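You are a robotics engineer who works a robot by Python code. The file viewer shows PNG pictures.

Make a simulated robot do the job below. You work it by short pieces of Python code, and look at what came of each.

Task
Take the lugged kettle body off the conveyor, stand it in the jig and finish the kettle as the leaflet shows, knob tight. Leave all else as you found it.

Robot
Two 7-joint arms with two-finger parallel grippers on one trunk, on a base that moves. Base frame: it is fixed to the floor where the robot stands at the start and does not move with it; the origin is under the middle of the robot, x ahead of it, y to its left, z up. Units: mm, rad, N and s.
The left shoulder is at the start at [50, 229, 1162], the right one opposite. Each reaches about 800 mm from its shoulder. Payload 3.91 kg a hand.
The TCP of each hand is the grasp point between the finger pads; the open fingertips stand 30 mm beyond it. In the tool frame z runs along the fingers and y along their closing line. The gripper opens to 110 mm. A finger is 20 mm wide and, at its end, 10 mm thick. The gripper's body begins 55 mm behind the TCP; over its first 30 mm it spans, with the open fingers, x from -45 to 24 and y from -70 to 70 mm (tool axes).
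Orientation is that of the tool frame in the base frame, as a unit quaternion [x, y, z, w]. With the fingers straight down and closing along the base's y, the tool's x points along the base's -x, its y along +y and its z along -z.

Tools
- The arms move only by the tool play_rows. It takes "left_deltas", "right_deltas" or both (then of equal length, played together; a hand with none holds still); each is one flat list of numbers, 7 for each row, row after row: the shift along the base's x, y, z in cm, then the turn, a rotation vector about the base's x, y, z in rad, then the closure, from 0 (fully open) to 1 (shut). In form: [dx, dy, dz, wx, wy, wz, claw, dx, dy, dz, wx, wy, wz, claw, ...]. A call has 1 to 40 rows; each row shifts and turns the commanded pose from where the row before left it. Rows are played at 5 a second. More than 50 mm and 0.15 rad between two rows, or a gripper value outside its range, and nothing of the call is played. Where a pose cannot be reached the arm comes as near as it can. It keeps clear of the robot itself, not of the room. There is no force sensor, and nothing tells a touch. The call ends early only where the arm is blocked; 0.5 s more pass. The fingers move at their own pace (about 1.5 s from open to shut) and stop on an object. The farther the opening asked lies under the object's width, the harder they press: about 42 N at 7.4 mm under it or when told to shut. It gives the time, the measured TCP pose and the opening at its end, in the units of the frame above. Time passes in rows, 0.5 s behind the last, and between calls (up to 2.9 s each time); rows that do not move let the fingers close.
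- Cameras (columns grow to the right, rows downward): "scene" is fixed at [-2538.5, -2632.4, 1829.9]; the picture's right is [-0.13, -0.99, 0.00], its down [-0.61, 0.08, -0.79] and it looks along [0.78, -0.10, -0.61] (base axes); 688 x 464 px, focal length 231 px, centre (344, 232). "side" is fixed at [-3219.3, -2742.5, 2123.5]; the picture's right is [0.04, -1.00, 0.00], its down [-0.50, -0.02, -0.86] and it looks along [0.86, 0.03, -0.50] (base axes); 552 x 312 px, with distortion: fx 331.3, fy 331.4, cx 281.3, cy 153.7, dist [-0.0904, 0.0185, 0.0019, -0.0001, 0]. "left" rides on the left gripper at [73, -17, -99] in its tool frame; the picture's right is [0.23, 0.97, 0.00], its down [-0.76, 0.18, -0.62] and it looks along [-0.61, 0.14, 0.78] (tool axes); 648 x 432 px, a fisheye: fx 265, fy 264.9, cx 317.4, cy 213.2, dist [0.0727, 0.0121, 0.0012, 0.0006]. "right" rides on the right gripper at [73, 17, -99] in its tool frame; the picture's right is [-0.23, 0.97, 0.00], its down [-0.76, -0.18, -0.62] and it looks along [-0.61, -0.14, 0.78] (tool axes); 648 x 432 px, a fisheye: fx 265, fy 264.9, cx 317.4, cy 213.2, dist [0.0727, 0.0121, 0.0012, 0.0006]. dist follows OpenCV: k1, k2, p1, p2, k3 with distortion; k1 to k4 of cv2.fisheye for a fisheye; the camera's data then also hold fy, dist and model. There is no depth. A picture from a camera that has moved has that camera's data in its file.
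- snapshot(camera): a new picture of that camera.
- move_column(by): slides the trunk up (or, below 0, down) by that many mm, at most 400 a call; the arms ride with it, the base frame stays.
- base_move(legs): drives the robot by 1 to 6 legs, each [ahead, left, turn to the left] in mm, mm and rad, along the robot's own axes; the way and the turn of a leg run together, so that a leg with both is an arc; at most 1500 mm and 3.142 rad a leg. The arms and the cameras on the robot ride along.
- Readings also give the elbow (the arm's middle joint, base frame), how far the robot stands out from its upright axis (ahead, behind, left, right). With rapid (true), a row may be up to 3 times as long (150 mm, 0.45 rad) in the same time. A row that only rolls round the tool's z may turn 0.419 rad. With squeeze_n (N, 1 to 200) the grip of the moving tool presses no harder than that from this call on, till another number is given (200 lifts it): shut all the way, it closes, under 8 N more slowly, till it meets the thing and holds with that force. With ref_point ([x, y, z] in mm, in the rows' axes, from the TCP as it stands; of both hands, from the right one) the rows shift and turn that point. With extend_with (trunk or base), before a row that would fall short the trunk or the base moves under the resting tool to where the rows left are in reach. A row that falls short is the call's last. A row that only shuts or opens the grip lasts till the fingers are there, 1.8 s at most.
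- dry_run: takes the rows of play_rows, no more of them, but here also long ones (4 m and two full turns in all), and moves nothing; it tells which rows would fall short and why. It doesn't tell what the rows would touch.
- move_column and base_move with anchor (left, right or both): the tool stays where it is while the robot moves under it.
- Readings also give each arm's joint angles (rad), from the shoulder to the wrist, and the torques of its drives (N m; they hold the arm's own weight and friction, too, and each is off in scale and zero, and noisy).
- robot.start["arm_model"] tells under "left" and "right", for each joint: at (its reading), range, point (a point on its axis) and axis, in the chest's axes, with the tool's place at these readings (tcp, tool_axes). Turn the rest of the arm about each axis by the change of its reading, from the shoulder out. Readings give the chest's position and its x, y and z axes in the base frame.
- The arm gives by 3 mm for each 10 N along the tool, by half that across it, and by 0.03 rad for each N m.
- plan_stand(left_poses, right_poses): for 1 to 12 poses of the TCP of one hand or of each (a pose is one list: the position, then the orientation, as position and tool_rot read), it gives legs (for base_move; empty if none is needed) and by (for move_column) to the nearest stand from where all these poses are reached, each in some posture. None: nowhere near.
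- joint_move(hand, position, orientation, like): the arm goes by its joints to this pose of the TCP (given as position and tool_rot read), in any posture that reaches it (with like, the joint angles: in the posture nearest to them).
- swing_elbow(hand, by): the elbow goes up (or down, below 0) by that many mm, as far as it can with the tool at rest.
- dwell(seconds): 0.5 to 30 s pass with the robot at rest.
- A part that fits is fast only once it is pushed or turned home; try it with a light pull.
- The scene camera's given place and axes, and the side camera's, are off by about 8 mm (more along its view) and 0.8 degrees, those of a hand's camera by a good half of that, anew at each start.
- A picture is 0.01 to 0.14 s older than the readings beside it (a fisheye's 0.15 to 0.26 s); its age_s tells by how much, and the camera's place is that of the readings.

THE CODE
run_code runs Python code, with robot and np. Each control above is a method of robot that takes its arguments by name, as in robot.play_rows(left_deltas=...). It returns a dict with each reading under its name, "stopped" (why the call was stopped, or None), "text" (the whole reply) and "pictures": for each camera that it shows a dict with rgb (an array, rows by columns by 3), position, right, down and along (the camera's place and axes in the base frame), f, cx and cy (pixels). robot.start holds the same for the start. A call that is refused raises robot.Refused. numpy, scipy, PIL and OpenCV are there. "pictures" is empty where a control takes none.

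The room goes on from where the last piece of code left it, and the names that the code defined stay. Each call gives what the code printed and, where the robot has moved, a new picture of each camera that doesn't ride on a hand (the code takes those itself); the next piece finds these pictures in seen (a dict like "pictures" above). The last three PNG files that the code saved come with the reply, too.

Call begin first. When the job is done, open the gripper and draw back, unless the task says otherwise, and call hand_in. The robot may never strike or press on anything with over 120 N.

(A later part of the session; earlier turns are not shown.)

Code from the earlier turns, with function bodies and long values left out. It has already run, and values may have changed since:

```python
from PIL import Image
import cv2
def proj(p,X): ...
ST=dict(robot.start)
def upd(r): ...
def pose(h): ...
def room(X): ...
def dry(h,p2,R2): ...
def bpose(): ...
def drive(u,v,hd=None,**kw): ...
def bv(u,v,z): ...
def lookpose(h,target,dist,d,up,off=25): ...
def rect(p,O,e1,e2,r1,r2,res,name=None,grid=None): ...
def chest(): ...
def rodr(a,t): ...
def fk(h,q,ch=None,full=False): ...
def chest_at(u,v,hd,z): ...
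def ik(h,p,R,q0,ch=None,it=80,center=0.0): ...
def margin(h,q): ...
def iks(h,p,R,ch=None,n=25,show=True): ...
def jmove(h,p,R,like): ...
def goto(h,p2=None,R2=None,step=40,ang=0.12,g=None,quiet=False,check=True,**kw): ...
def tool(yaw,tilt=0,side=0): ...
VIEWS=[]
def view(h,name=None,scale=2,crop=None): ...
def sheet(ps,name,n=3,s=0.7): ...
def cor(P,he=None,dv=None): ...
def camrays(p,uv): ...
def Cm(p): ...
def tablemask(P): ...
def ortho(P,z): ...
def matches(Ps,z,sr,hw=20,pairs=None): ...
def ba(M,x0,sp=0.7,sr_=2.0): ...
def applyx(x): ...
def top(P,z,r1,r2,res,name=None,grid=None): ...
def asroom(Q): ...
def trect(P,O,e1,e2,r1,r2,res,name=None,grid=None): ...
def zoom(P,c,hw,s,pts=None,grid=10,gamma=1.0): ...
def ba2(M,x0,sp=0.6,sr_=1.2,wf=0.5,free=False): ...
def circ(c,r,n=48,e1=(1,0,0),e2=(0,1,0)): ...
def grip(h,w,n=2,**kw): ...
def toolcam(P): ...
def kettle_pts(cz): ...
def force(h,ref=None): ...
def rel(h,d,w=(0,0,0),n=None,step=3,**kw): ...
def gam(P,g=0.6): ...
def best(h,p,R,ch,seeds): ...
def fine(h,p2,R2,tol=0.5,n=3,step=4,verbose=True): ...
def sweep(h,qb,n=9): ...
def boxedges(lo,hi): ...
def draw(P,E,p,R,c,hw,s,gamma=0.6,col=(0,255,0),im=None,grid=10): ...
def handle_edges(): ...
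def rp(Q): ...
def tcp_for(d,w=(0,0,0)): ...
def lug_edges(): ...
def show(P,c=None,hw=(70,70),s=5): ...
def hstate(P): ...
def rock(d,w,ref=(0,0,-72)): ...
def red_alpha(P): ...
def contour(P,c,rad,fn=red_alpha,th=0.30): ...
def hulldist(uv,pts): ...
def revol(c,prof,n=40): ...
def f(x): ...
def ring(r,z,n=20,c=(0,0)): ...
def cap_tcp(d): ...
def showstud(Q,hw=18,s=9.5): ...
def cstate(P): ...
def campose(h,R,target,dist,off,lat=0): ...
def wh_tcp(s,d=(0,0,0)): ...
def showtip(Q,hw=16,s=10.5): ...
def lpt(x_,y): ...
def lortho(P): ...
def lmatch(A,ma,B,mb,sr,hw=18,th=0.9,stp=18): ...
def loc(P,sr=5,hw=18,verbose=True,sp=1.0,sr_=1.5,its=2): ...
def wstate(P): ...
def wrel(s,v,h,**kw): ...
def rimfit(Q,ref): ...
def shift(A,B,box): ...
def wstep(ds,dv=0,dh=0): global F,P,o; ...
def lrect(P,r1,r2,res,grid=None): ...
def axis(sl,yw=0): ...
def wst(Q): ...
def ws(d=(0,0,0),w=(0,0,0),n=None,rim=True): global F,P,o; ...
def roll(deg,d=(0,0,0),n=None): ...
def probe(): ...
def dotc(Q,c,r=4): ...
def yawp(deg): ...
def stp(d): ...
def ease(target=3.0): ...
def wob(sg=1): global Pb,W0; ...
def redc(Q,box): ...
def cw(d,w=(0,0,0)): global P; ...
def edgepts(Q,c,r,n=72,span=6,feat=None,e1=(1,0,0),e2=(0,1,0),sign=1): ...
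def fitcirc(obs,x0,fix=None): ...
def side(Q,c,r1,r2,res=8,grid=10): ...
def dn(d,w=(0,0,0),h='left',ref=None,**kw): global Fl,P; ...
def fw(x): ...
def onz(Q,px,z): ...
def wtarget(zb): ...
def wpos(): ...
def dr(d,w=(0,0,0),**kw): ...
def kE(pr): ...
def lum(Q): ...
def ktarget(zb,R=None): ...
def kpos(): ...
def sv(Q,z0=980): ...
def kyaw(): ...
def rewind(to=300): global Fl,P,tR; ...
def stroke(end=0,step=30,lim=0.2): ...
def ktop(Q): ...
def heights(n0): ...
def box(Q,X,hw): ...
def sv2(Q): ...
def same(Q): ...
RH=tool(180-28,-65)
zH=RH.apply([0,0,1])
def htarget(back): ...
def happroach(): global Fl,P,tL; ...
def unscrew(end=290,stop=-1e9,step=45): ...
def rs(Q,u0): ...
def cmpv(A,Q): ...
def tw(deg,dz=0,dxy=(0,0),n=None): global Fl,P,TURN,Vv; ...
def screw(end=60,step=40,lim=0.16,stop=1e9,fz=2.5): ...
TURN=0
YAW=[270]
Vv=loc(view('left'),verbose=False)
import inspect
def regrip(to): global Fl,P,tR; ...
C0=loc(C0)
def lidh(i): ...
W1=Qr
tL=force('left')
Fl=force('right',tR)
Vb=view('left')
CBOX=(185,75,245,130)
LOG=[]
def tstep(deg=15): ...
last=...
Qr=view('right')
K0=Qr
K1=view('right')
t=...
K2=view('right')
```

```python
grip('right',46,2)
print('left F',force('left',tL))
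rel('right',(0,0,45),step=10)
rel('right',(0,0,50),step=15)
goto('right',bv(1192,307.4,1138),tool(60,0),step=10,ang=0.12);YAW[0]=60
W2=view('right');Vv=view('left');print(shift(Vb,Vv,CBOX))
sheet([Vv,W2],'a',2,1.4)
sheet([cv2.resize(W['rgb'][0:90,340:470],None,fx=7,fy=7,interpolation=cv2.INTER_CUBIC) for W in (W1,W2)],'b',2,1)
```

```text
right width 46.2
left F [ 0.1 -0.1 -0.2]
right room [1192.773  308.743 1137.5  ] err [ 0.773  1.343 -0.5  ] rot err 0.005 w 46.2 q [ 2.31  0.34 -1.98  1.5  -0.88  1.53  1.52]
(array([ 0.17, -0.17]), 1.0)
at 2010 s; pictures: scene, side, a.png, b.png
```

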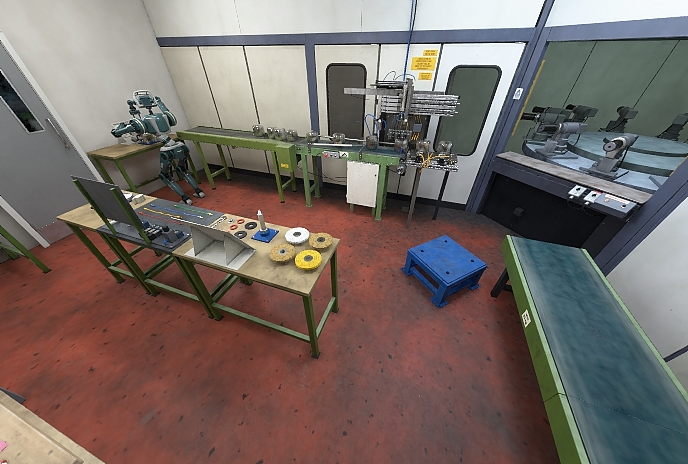

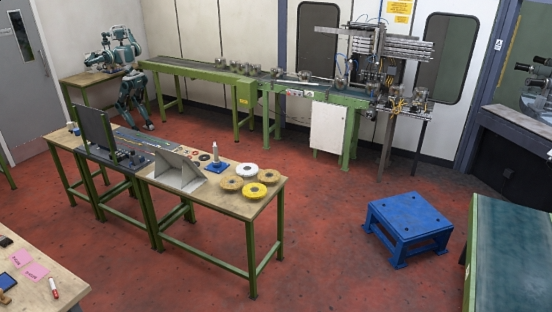

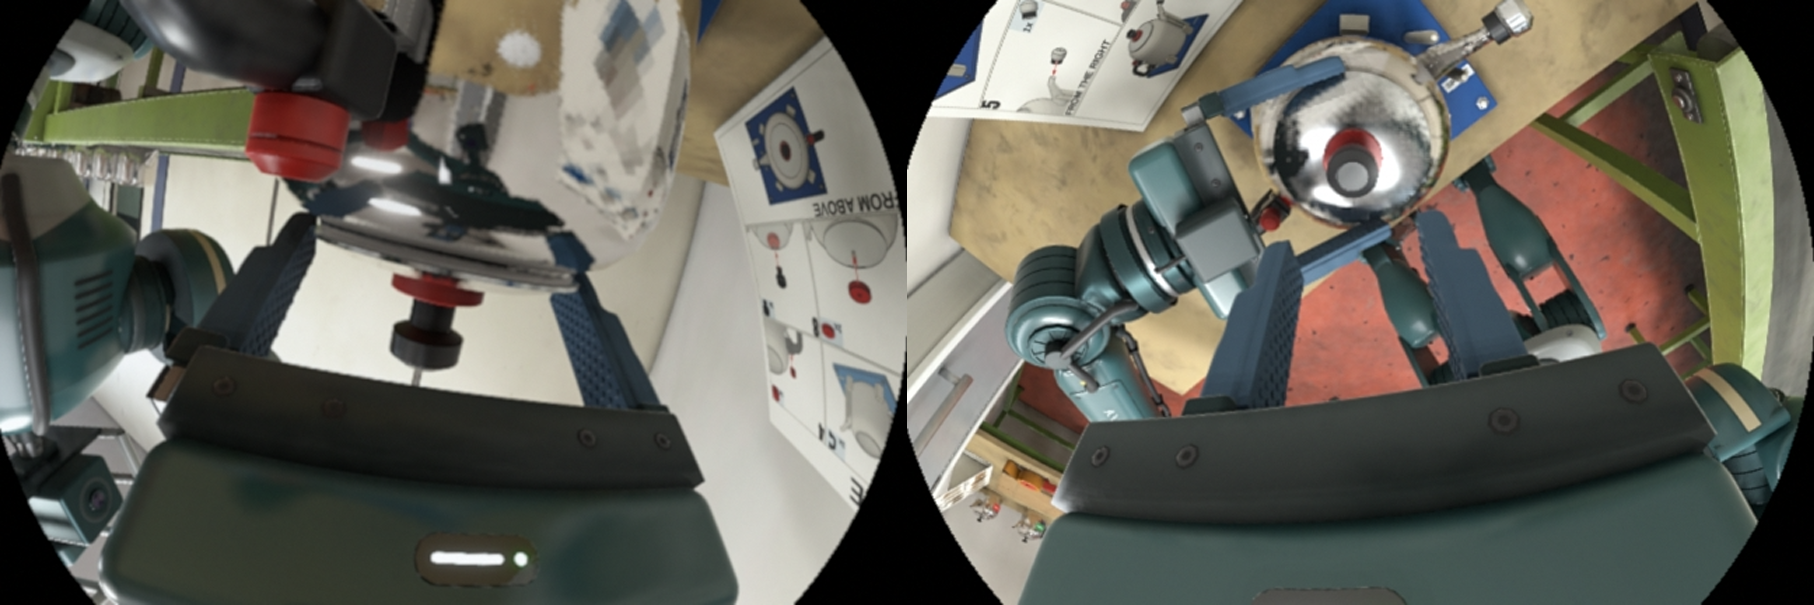

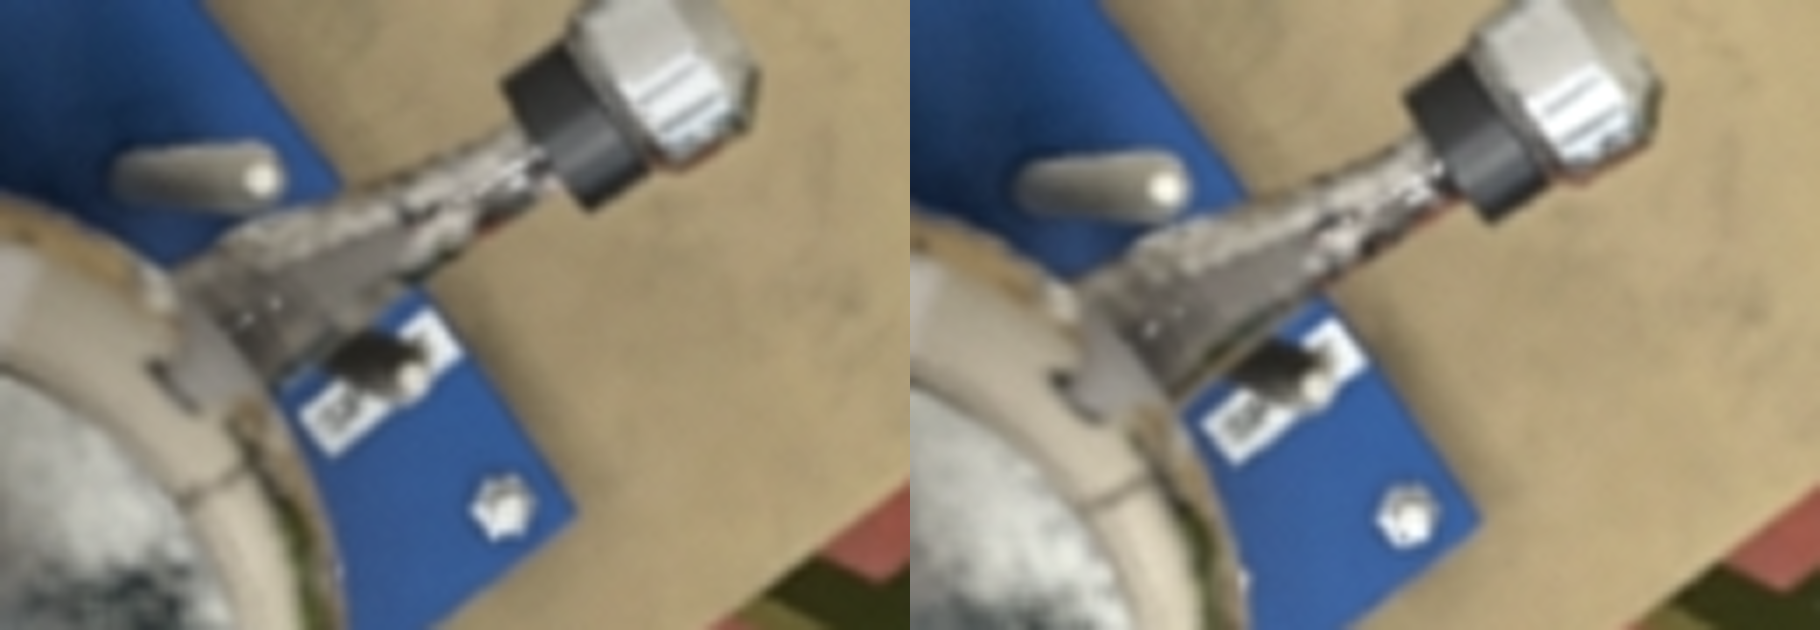

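```python
Ls=[Q for Q in VIEWS[-14:] if Q['hand']=='left']
for Q in Ls: print('cap',shift(Vb,Q,CBOX),'leaflet',shift(Vb,Q,(535,85,590,140)),'conveyor',shift(Vb,Q,(60,75,160,125)))
print(force('left',tL))
```

```text
cap (array([ 0.17, -0.17]), 0.99) leaflet (array([2.67, 0.17]), 1.0) conveyor (array([3.5 , 0.67]), 0.99)
cap (array([ 0.17, -0.17]), 0.99) leaflet (array([2.83, 0.17]), 1.0) conveyor (array([3.5 , 0.67]), 0.99)
cap (array([ 0.17, -0.17]), 0.99) leaflet (array([3.17, 0.17]), 1.0) conveyor (array([4.  , 0.67]), 0.99)
cap (array([ 0.17, -0.5 ]), 0.99) leaflet (array([2.33, 0.17]), 1.0) conveyor (array([3.33, 0.5 ]), 0.99)
cap (array([ 0.17, -0.67]), 0.98) leaflet (array([2.5 , 0.17]), 1.0) conveyor (array([3.67, 0.83]), 0.99)
cap (array([ 0.17, -0.17]), 1.0) leaflet (array([0.17, 0.  ]), 1.0) conveyor (array([0.33, 0.17]), 0.99)
[-0.1 -0.1 -0.1]
at 2010 s; pictures: none, as the robot has not moved
```

```python
grip('left',110,2,squeeze_n=200)
rel('left',room(-zH)*30+[0,0,4])
goto('left',htarget(90)+np.array([0,0,15]),RH,step=10)
goto('left',bv(1028,304,1028),tool(180,-55),step=10,ang=0.08)
C1=fine('left',C0['true'][0],C0['true'][1],n=2,verbose=False)
print('vs before tightening',cmpv(C0,C1))
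Qr=view('right')
sheet([C1,Qr],'a',2,1.4)
sheet([rect(Q,(1191,307.8,0),(0,-1,0),(0,0,1),(-70,70),(940,1045),5,None,10) for Q in (C0,C1)],'b',2,1)
```

```text
left width 110.0
left room [1104.397  355.752 1052.7  ] err [1.622 0.697 0.367] rot err 0.001 w 110.0 q [ 1.38  0.43 -1.21  1.17 -0.74  1.48  1.82]
left room [1027.282  304.365 1026.6  ] err [-0.718  0.365 -1.4  ] rot err 0.007 w 110.0 q [ 1.36  0.95 -1.29  1.87 -1.    0.97  2.3 ]
vs before tightening {'lidedgeR': (-1.8, 0.3, 0.99), 'lidedgeL': (-0.8, 0.2, 0.98), 'neckhl': (-0.8, 0.3, 0.99), 'cap': (0.6, 0.4, 0.95), 'bow': (1.3, 0.1, 0.95), 'shoulderR': (-1.3, -0.1, 0.98)}
at 2020 s; pictures: scene, side, a.png, b.png
```

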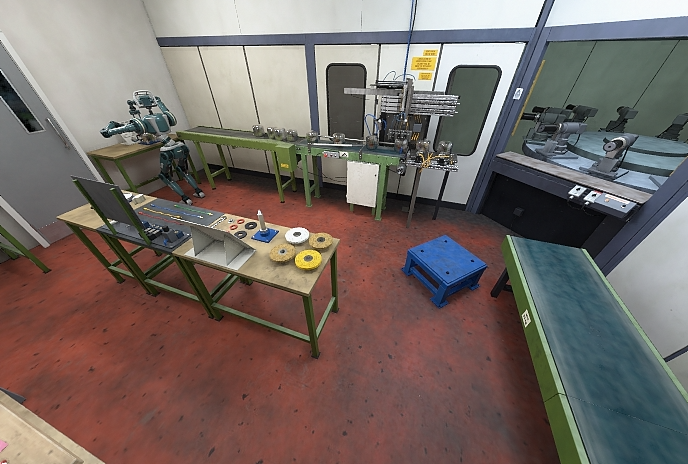

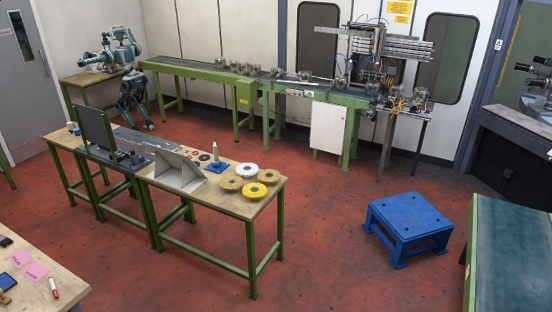

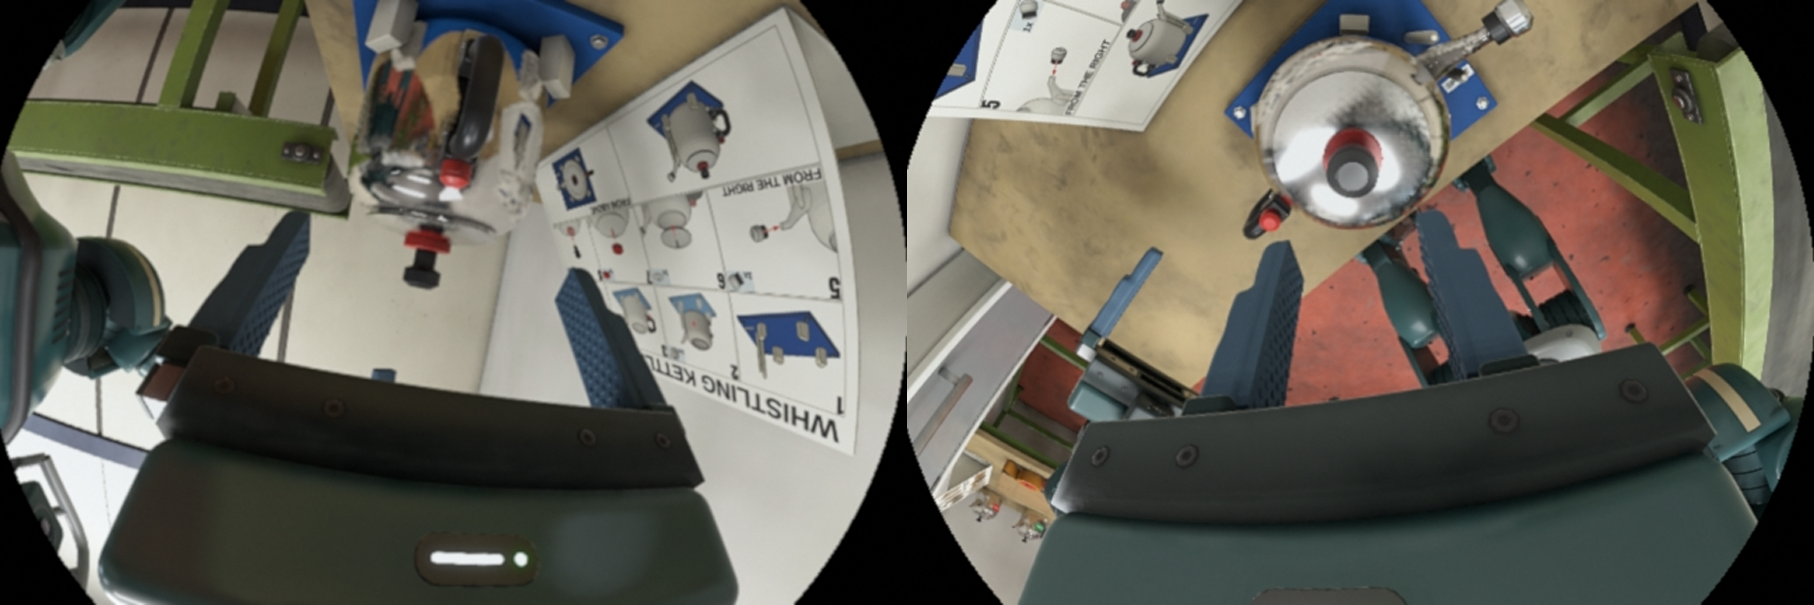

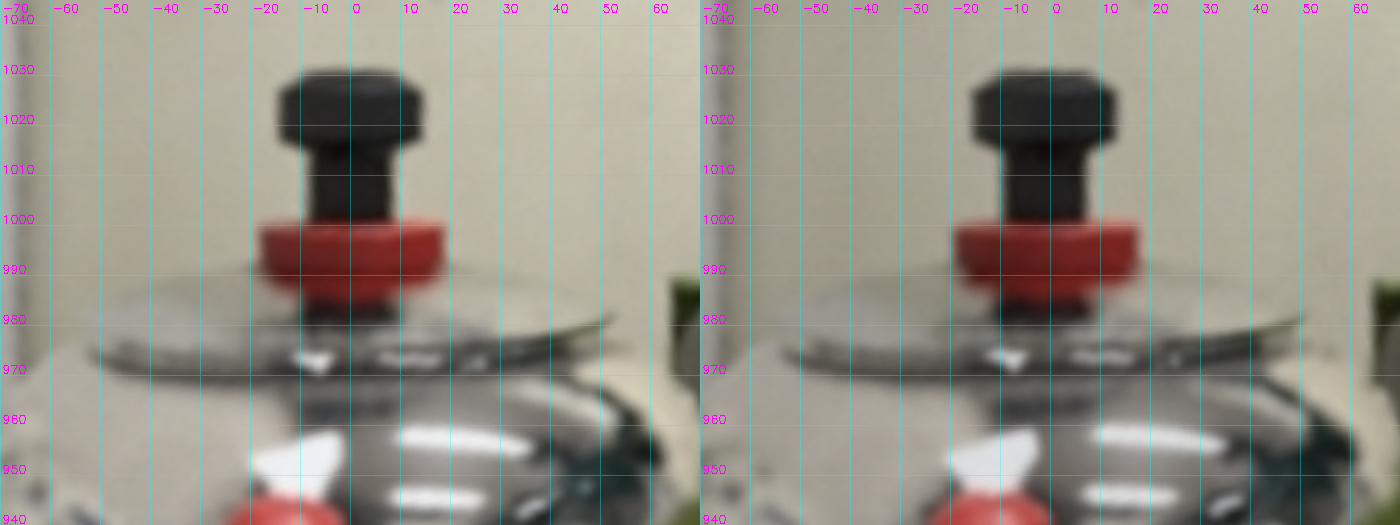

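```python
import os,glob
print(sorted(glob.glob('*.png')))
best=[]
for i,Q in enumerate(VIEWS):
    try:
        pos=room(Q['position'])
        c=np.array([bv(u,v,820.5) for u in(1010,1430) for v in(465,760)]+[bv(1220,610,820.5)])
        uv=proj(Q,c);d=np.linalg.norm(c[-1]-Q['position'])
        ok=np.all((uv[:,0]>30)&(uv[:,0]<620)&(uv[:,1]>0)&(uv[:,1]<300)) and np.dot(c[-1]-Q['position'],Q['along'])>0
        if ok: best.append((round(d),i,np.round(pos)))
    except Exception as e: pass
print(sorted(best,key=lambda x:x[0])[:10])
```

```text
['a.png', 'a.png.png', 'a1.png', 'a2.png', 'a3.png', 'a4.png', 'b.png', 'b1.png', 'b2.png', 'c.png', 'cap1.png', 'cap2.png', 'd.png', 'k1.png', 'ks.png', 'l.png', 'l1.png', 'l2.png', 'l3.png', 'lid1.png', 'lid2.png', 'lid3.png', 'mos.png', 'n1.png', 'n2.png', 'r.png', 's.png', 'sh.png', 'sh2.png', 'w1.png', 'x_l1.png', 'x_l2.png', 'x_l3.png']
[(465, 707, array([1119.,  287., 1140.])), (467, 645, array([1119.,  286., 1141.])), (468, 626, array([1118.,  286., 1142.])), (469, 576, array([1118.,  287., 1144.])), (470, 602, array([1118.,  285., 1144.])), (471, 1145, array([1121.,  279., 1141.])), (472, 1143, array([1121.,  279., 1142.])), (473, 809, array([1123.,  278., 1144.])), (476, 1032, array([1125.,  274., 1143.])), (476, 1062, array([1127.,  275., 1146.]))]
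at 2020 s; pictures: none, as the robot has not moved
```

View mos.png

```text
The path mos.png is not an absolute path, it should start with `/`. Maybe you meant /mos.png?
```

```python
print(os.getcwd())
for f in ['mos.png','l.png','l1.png']:
    print(f,Image.open(f).size)
im=Image.open('mos.png').convert('RGB');im.save('a.png')
im=Image.open('l.png').convert('RGB');im.save('b.png')
```

```text
/workdir/runs/start0
mos.png (1044, 732)
l.png (972, 648)
l1.png (1080, 900)
at 2020 s; pictures: a.png, b.png
```

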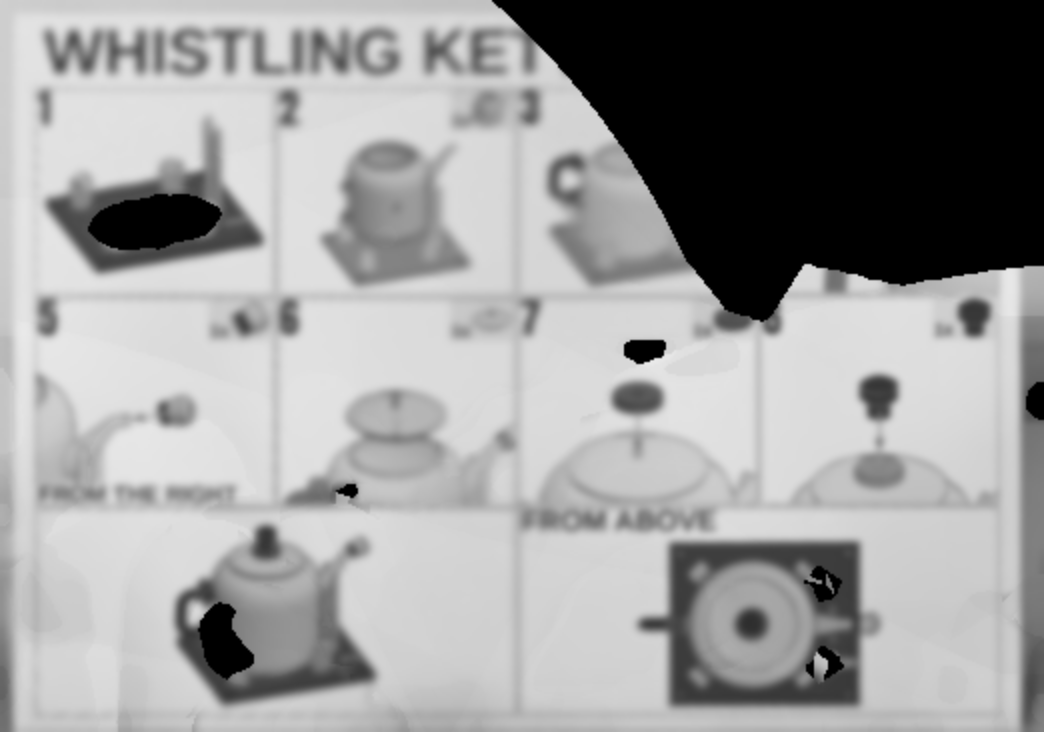

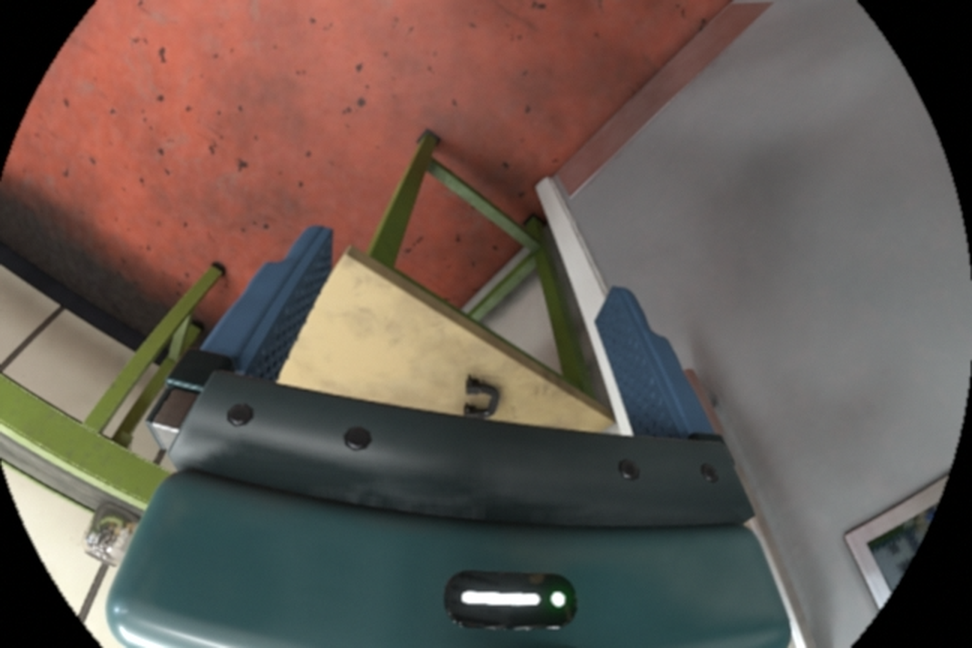

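```python
wp=bv(1330,309,980)
for i,Q in enumerate(VIEWS):
    if 'position' not in Q: continue
    pos=room(Q['position']);d=room(wp)-pos
    if np.linalg.norm(d)<300 and abs(d[2])<0.55*np.linalg.norm(d) and abs(d[1])>0.7*np.linalg.norm(d) and np.dot(wp-Q['position'],Q['along'])>0:
        R_=Q['tcp'][1];print(i,Q['hand'],np.round(pos),'tcp',np.round(room(Q['tcp'][0])),'z',np.round(room(R_.apply([0,0,1])),2),'x',np.round(room(R_.apply([1,0,0])),2),'w',Q['w'],np.round(Q['base'],2))
```

```text
97 right [1390.  179. 1066.] tcp [1358.  265.  980.] z [-0.77  0.56 -0.31] x [-0.63 -0.56  0.55] w 49.6 [1109.19 -223.6     1.57]
163 right [1390.  161. 1058.] tcp [1369.  255.  981.] z [-0.69  0.67 -0.28] x [-0.7  -0.51  0.5 ] w 50.4 [1109.19 -223.6     1.57]
243 right [1390.  159. 1059.] tcp [1372.  253.  983.] z [-0.69  0.66 -0.29] x [-0.7  -0.51  0.5 ] w 45.2 [1109.19 -223.6     1.57]
366 right [1389.  161. 1061.] tcp [1369.  255.  981.] z [-0.69  0.66 -0.28] x [-0.7  -0.51  0.5 ] w 45.1 [1109.19 -223.6     1.57]
at 2020 s; pictures: none, as the robot has not moved
```

```python
for i in list(range(345,400)):
    Q=VIEWS[i];R_=Q['tcp'][1]
    print(i,Q['hand'],'cam',np.round(room(Q['position'])),'tcp',np.round(room(Q['tcp'][0])),'z',np.round(room(R_.apply([0,0,1])),2),'x',np.round(room(R_.apply([1,0,0])),2),'w',Q['w'],np.round(Q['base'][:2]))
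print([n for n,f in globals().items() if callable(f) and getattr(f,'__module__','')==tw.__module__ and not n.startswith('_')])
```

```text
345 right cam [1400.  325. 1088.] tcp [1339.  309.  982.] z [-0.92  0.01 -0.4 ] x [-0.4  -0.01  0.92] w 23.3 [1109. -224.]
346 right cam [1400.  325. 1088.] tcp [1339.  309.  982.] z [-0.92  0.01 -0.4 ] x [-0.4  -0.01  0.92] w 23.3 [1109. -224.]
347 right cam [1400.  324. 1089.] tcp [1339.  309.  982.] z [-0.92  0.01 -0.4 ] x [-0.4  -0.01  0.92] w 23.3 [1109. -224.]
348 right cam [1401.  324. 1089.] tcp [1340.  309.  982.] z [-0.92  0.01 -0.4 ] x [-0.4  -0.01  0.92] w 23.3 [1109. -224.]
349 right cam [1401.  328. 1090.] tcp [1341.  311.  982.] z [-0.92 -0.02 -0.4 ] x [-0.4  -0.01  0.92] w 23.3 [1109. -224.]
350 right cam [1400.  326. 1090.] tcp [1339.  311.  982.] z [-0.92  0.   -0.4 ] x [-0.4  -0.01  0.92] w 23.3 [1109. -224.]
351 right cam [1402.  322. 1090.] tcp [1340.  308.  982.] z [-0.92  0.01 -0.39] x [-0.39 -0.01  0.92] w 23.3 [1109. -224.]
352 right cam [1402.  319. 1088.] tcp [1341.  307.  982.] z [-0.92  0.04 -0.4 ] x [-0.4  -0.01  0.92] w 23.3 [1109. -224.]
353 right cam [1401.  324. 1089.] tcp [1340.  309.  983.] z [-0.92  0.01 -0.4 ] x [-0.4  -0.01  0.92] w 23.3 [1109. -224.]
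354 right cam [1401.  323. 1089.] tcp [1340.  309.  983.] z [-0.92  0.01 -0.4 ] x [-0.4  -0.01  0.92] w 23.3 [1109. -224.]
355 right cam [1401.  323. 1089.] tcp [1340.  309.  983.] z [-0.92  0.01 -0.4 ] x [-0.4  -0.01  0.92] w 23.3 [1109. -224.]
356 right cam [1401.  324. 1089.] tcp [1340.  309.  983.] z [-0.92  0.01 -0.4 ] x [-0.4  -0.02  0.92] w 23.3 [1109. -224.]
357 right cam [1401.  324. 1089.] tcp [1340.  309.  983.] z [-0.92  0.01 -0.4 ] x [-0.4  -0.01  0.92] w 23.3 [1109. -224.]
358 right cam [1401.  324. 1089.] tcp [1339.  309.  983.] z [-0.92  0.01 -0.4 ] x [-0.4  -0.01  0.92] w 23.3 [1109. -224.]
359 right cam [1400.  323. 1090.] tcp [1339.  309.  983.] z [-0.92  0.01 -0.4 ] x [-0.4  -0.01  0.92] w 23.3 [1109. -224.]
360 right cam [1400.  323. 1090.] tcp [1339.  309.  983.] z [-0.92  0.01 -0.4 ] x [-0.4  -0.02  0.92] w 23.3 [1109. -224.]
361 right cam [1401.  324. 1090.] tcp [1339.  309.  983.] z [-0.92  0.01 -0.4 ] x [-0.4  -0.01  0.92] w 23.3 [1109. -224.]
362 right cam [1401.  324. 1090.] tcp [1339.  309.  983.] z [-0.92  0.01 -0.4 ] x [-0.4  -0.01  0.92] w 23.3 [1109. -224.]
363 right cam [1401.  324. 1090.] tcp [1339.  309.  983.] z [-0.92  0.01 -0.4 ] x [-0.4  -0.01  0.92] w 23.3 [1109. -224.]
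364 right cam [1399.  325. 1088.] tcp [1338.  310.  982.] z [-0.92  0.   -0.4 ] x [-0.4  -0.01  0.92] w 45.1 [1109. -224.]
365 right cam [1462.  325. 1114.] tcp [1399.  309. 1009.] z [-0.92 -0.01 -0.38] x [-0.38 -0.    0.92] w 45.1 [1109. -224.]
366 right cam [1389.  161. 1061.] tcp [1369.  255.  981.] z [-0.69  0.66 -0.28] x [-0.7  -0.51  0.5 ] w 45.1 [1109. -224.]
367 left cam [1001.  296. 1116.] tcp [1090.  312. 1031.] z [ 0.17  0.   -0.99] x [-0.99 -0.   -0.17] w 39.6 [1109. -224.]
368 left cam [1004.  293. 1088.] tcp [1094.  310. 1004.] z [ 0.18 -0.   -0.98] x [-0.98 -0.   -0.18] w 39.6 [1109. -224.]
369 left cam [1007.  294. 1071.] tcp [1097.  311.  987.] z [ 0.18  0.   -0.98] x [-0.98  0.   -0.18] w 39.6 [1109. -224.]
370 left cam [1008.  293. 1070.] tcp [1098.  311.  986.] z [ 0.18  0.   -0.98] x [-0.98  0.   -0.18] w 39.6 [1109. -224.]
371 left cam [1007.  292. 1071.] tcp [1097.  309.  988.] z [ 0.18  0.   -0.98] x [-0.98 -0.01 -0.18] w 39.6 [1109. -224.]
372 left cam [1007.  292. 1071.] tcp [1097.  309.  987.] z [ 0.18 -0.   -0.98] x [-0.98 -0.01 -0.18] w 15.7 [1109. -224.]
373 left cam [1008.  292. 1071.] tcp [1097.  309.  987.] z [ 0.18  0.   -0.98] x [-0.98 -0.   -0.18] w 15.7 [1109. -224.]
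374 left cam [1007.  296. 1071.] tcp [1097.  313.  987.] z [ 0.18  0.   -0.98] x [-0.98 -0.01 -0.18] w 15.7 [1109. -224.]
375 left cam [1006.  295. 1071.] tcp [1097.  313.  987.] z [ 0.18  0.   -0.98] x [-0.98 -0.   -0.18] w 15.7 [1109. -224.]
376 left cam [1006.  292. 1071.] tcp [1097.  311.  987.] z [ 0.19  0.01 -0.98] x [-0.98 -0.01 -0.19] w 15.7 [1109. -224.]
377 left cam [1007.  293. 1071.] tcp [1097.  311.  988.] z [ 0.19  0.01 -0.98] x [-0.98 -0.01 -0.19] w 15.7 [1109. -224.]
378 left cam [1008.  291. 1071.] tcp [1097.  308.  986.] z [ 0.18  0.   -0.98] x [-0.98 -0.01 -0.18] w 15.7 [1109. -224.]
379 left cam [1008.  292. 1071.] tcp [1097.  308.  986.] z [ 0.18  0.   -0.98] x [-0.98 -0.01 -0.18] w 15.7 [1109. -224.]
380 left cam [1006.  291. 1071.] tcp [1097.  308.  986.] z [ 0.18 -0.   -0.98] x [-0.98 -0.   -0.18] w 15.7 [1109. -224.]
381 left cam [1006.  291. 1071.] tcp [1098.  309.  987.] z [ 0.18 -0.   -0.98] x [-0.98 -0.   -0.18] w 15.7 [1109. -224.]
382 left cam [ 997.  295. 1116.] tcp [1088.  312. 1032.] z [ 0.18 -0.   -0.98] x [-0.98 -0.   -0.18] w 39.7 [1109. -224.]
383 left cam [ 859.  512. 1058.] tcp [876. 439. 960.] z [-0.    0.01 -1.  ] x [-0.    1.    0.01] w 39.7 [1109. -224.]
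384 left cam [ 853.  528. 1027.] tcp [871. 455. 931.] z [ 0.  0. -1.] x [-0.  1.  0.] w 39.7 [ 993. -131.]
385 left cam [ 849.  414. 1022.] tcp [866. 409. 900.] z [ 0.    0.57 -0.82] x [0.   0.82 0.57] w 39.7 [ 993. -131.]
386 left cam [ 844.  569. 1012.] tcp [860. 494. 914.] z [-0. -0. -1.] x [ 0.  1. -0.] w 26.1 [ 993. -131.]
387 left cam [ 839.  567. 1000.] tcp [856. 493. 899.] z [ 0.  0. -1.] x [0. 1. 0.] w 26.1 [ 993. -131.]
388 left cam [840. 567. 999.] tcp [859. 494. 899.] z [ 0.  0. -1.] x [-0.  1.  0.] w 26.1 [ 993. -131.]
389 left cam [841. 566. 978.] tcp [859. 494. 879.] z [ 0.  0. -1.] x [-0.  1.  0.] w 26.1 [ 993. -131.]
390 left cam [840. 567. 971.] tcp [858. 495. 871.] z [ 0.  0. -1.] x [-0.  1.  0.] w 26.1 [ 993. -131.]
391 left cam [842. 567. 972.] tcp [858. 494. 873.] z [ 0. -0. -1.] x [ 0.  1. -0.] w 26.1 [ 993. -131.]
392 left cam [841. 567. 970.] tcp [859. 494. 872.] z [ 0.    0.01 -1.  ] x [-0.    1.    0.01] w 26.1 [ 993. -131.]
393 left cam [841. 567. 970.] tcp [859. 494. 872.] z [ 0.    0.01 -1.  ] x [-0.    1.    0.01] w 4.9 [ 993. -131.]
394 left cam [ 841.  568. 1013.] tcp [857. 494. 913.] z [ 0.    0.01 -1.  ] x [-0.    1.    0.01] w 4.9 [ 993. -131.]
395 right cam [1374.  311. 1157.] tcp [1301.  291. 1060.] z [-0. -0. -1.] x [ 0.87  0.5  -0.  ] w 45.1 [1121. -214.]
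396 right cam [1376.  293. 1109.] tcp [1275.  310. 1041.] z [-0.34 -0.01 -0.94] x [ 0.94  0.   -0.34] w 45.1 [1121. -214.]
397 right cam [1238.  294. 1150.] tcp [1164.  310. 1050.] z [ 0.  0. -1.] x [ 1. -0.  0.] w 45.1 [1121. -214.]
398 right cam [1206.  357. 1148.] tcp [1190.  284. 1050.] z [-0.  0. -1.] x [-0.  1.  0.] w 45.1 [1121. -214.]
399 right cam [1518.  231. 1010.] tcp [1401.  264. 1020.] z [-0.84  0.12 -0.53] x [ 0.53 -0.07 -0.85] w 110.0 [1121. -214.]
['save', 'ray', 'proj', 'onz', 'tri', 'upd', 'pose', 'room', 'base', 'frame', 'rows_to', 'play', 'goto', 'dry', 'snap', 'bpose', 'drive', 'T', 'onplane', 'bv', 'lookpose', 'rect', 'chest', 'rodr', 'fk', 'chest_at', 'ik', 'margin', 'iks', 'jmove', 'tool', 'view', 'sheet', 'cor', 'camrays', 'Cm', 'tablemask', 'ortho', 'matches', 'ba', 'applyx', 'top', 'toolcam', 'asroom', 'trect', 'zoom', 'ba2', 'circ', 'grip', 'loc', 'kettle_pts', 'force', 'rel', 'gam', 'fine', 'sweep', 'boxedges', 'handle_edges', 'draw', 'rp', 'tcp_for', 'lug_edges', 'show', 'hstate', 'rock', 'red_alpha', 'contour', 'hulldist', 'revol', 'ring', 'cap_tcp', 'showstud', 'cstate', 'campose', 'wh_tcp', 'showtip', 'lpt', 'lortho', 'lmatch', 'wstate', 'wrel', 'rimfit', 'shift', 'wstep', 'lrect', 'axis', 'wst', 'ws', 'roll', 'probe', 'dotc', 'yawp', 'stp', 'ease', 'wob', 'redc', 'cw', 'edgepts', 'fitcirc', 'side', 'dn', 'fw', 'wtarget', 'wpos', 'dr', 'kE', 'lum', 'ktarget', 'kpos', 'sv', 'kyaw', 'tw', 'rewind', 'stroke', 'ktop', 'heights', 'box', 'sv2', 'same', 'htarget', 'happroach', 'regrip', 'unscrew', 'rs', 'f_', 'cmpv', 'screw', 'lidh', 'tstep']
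at 2020 s; pictures: none, as the robot has not moved
```

```python
Q366=loc(VIEWS[366]);p366,R366=Q366['true']
pw=p366-R366.apply([0,0,30])
print(room(pw))
print(dry('right',bv(1400,220,1138),tool(150,0))[:400])
print(np.degrees((R366*tool(150,0).inv()).magnitude()),[ (y,round(np.degrees((R366*tool(y,0).inv()).magnitude()))) for y in range(0,360,30)])
print(VIEWS[366]['q'])
```

```text
loc n 8 113 res 0.15 dv [ 0.231  0.027 -0.284 -0.991  0.432  0.066] sd [0.282 0.259 0.41 ] TCP [1368.086  255.252  982.826]
[1388.822  235.308  991.327]
every row is in reach
84.42147901528958 [(0, 168), (30, 168), (60, 144), (90, 121), (120, 101), (150, 84), (180, 75), (210, 75), (240, 85), (270, 101), (300, 122), (330, 144)]
[ 0.604  1.438 -0.866  2.037 -0.696  0.248 -2.168]
at 2020 s; pictures: scene, side
```

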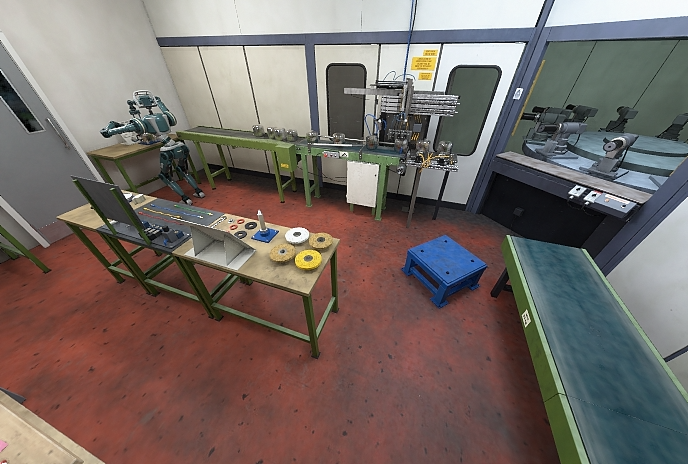

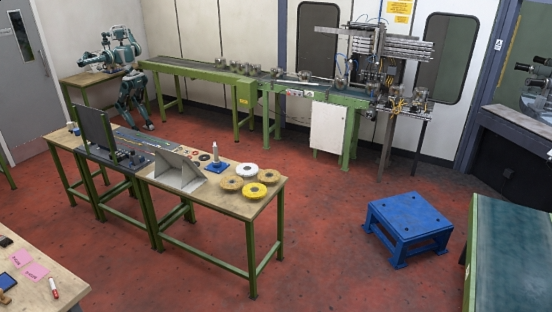

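```python
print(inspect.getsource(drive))
rel('left',(-50,0,80),step=15)
print(bpose())
r=drive(1121.6,-250,90)
print(bpose(),room(pose('right')[0]),room(pose('left')[0]))
print(dry('right',bv(1400,200,1138),tool(170,0))[:300])
```

```text
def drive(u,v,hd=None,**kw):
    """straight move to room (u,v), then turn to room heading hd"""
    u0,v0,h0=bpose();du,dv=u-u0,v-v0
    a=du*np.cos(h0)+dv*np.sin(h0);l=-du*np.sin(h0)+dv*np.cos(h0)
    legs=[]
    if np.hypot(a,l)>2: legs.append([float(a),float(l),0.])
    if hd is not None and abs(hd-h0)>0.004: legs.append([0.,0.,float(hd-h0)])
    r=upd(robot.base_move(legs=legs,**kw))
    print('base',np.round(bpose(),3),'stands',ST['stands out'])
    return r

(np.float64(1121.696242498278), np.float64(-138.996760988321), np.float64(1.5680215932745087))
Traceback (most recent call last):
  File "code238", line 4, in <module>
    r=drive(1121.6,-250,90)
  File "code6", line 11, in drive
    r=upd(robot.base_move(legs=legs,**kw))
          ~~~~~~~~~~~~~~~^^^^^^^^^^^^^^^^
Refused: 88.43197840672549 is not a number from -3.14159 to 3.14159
at 2022 s; pictures: scene, side
```

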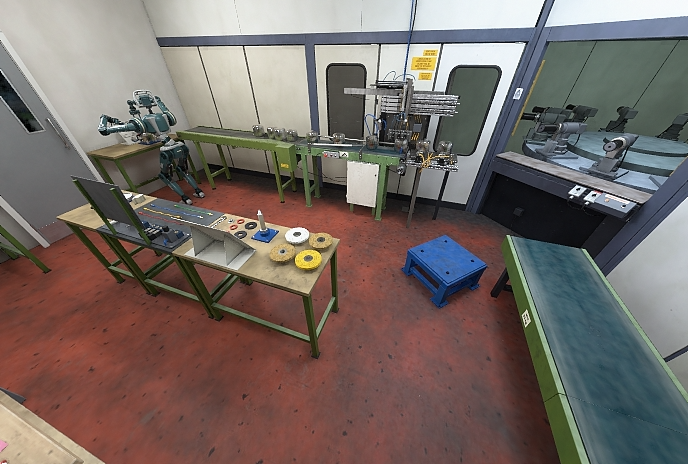

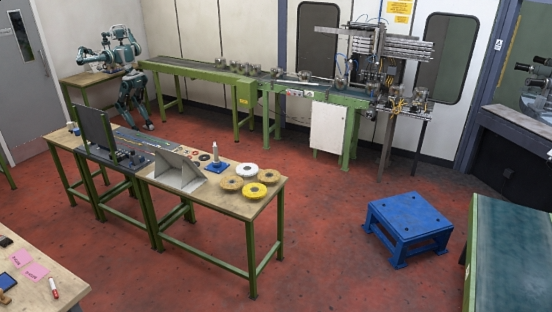

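```python
r=drive(1121.6,-224)
print(r['stopped'],room(pose('right')[0]),room(pose('left')[0]))
goto('right',bv(1400,205,1138),tool(170,0),step=20,ang=0.1)
print(dry('right',pw+np.array([0,0,100]),R366)[:400])
```

```text
base [1120.72  -224.366    1.562] stands [530.0, 295.0, 555.0, 386.0]
None [1193.316  223.008 1137.4  ] [ 977.061  217.748 1108.7  ]
right room [1402.525  203.704 1135.1  ] err [ 2.525 -1.296 -2.9  ] rot err 0.005 w 46.2 q [ 2.19  0.95 -1.78  1.71 -1.17  1.81 -0.62]
every row is in reach
at 2028 s; pictures: scene, side
```

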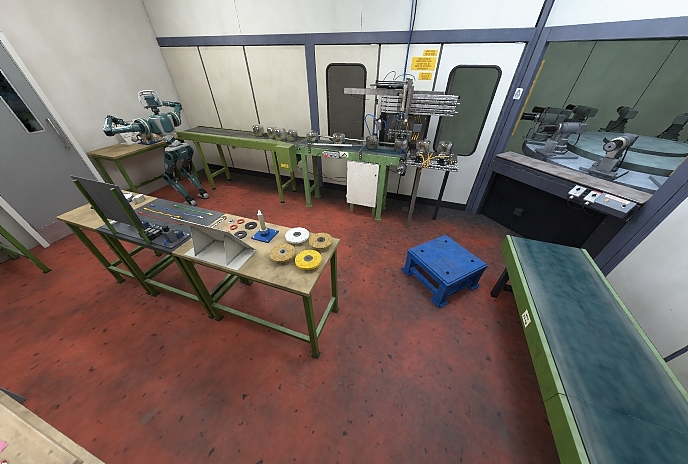

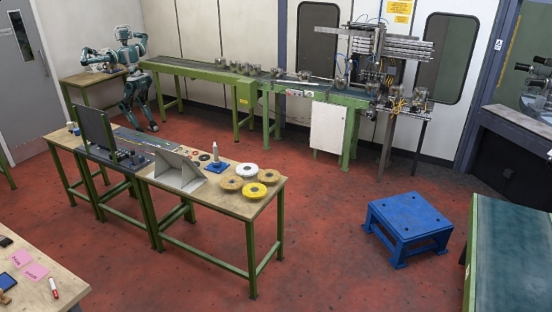

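```python
goto('right',pw+np.array([0,0,100])+bv(15,-15,0),R366,step=15,ang=0.08)
goto('right',pw,R366,step=15,ang=0.08)
Wn=loc(view('right'))
Wo=loc(VIEWS[243],verbose=False)
sheet([rect(Q,(0,v_,0),(1,0,0),(0,0,1),(1270,1360),(935,1010),7,None,10) for Q,v_ in ((Q366,309),(Wn,309))],'a',2,1)
sheet([Wn],'b',1,2)
```

```text
right room [1402.344  222.578 1092.2  ] err [-1.478  2.27   0.873] rot err 0.008 w 46.2 q [ 1.85  1.63 -1.8   2.13 -0.86  0.45 -1.77]
right room [1389.123  236.011  991.2  ] err [ 0.302  0.703 -0.127] rot err 0.003 w 46.2 q [ 1.61  1.52 -1.93  2.07 -0.22  0.22 -2.59]
loc n 19 106 res 0.11 dv [ 0.543  0.546  0.289 -0.859 -0.89  -0.403] sd [0.281 0.233 0.43 ] TCP [1388.854  235.396  992.911]
at 2034 s; pictures: scene, side, a.png, b.png
```

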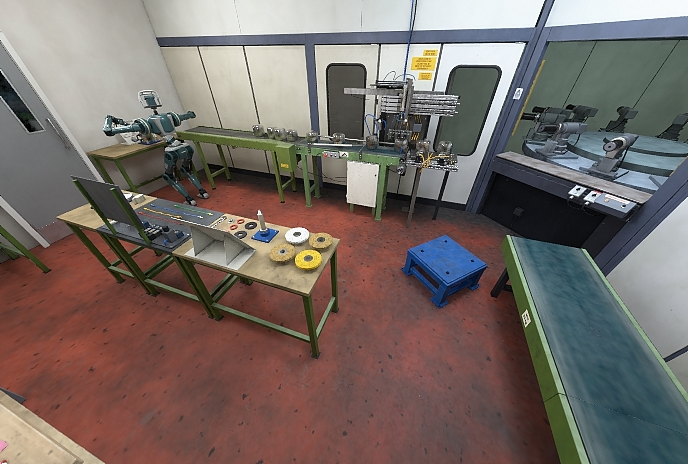

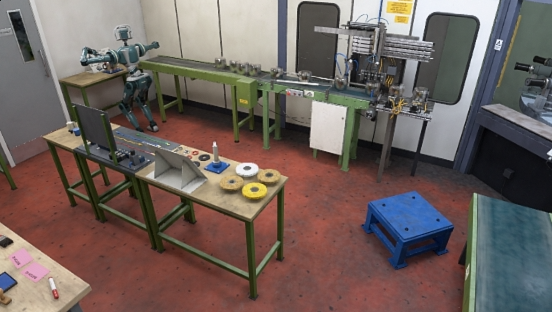

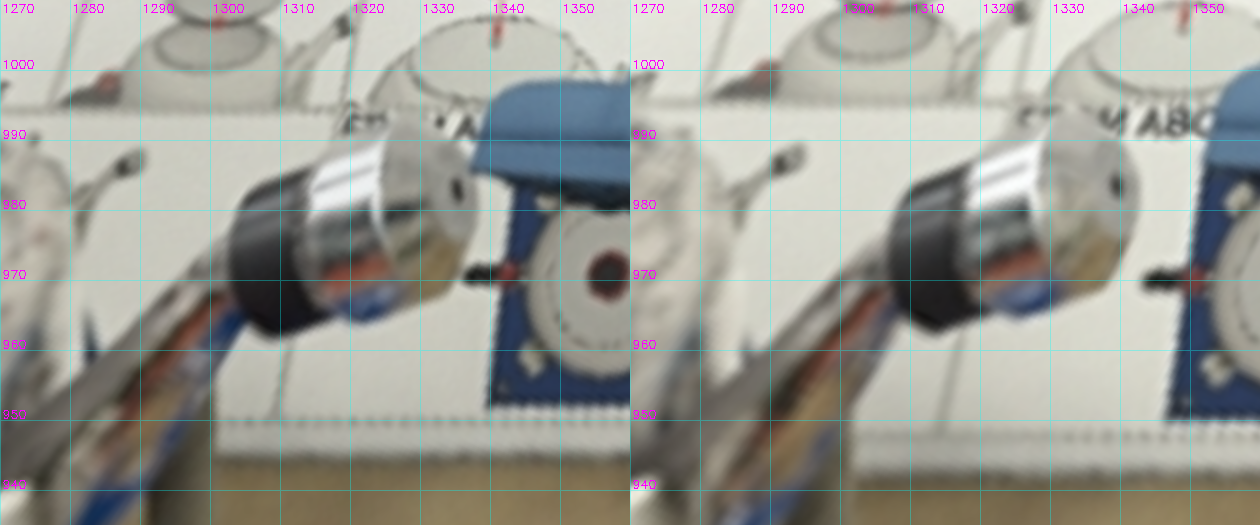

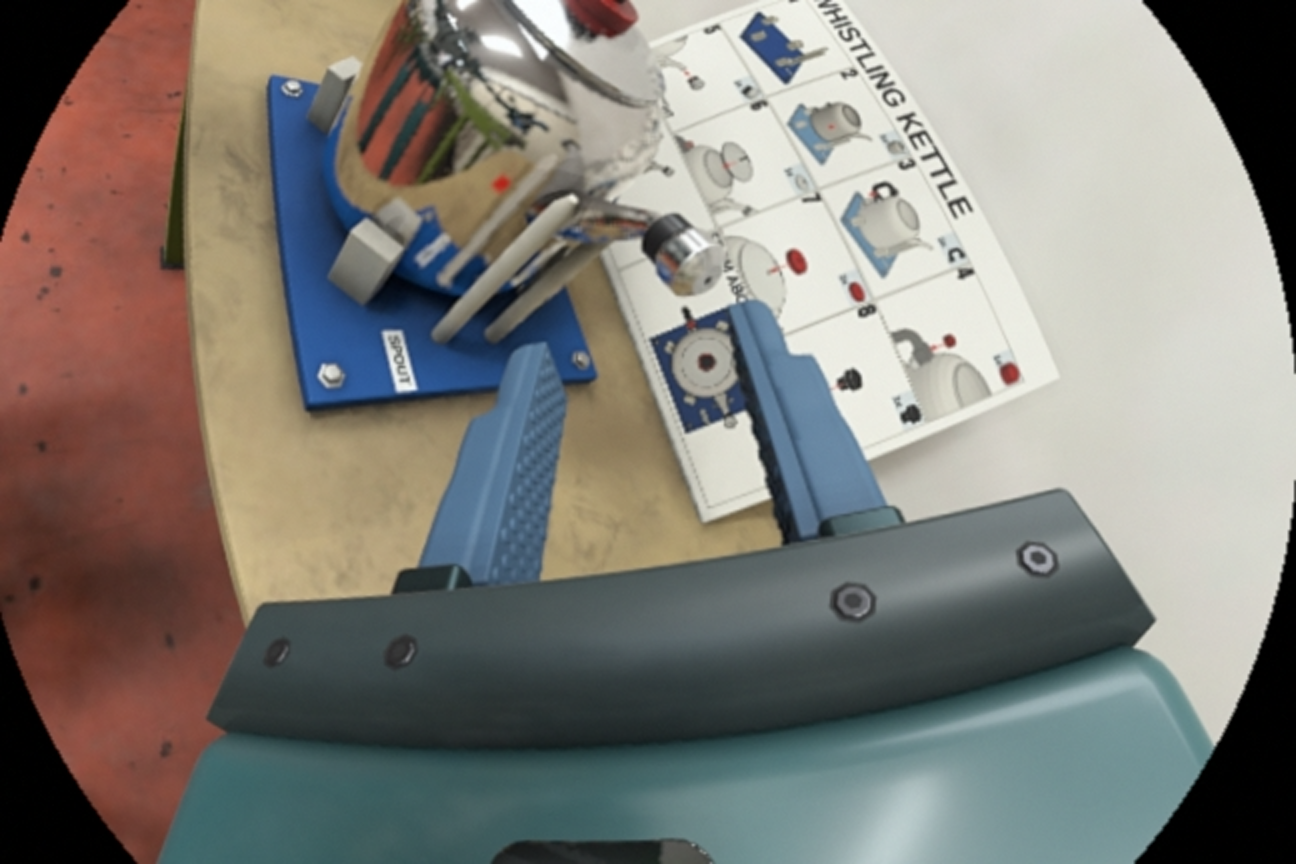

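```python
goto('right',pw+np.array([0,0,100])+bv(25,-30,0),R366,step=15,ang=0.08)
goto('right',bv(1420,170,1140),tool(200,-20),step=15,ang=0.08)
grip('right',110,2,squeeze_n=200)
upd(robot.dwell(seconds=3))
Ql=view('left');Qr=view('right')
print(room(pose('left')[0]),room(pose('right')[0]),ST['left_width'],ST['right_width'])
sheet([Ql,Qr],'a',2,1.5)
```

```text
right room [1414.42  203.56 1093.8 ] err [ 0.598 -1.748  2.473] rot err 0.005 w 46.2 q [ 1.74  1.7  -1.68  2.16 -0.79  0.48 -1.83]
right room [1421.158  171.195 1138.5  ] err [ 1.158  1.195 -1.5  ] rot err 0.007 w 46.2 q [ 2.19  0.97 -1.72  1.95 -1.4   1.98 -1.01]
right width 109.5
[ 977.151  217.792 1108.3  ] [1420.709  170.973 1138.5  ] 110.0 109.5
at 2046 s; pictures: scene, side, a.png
```

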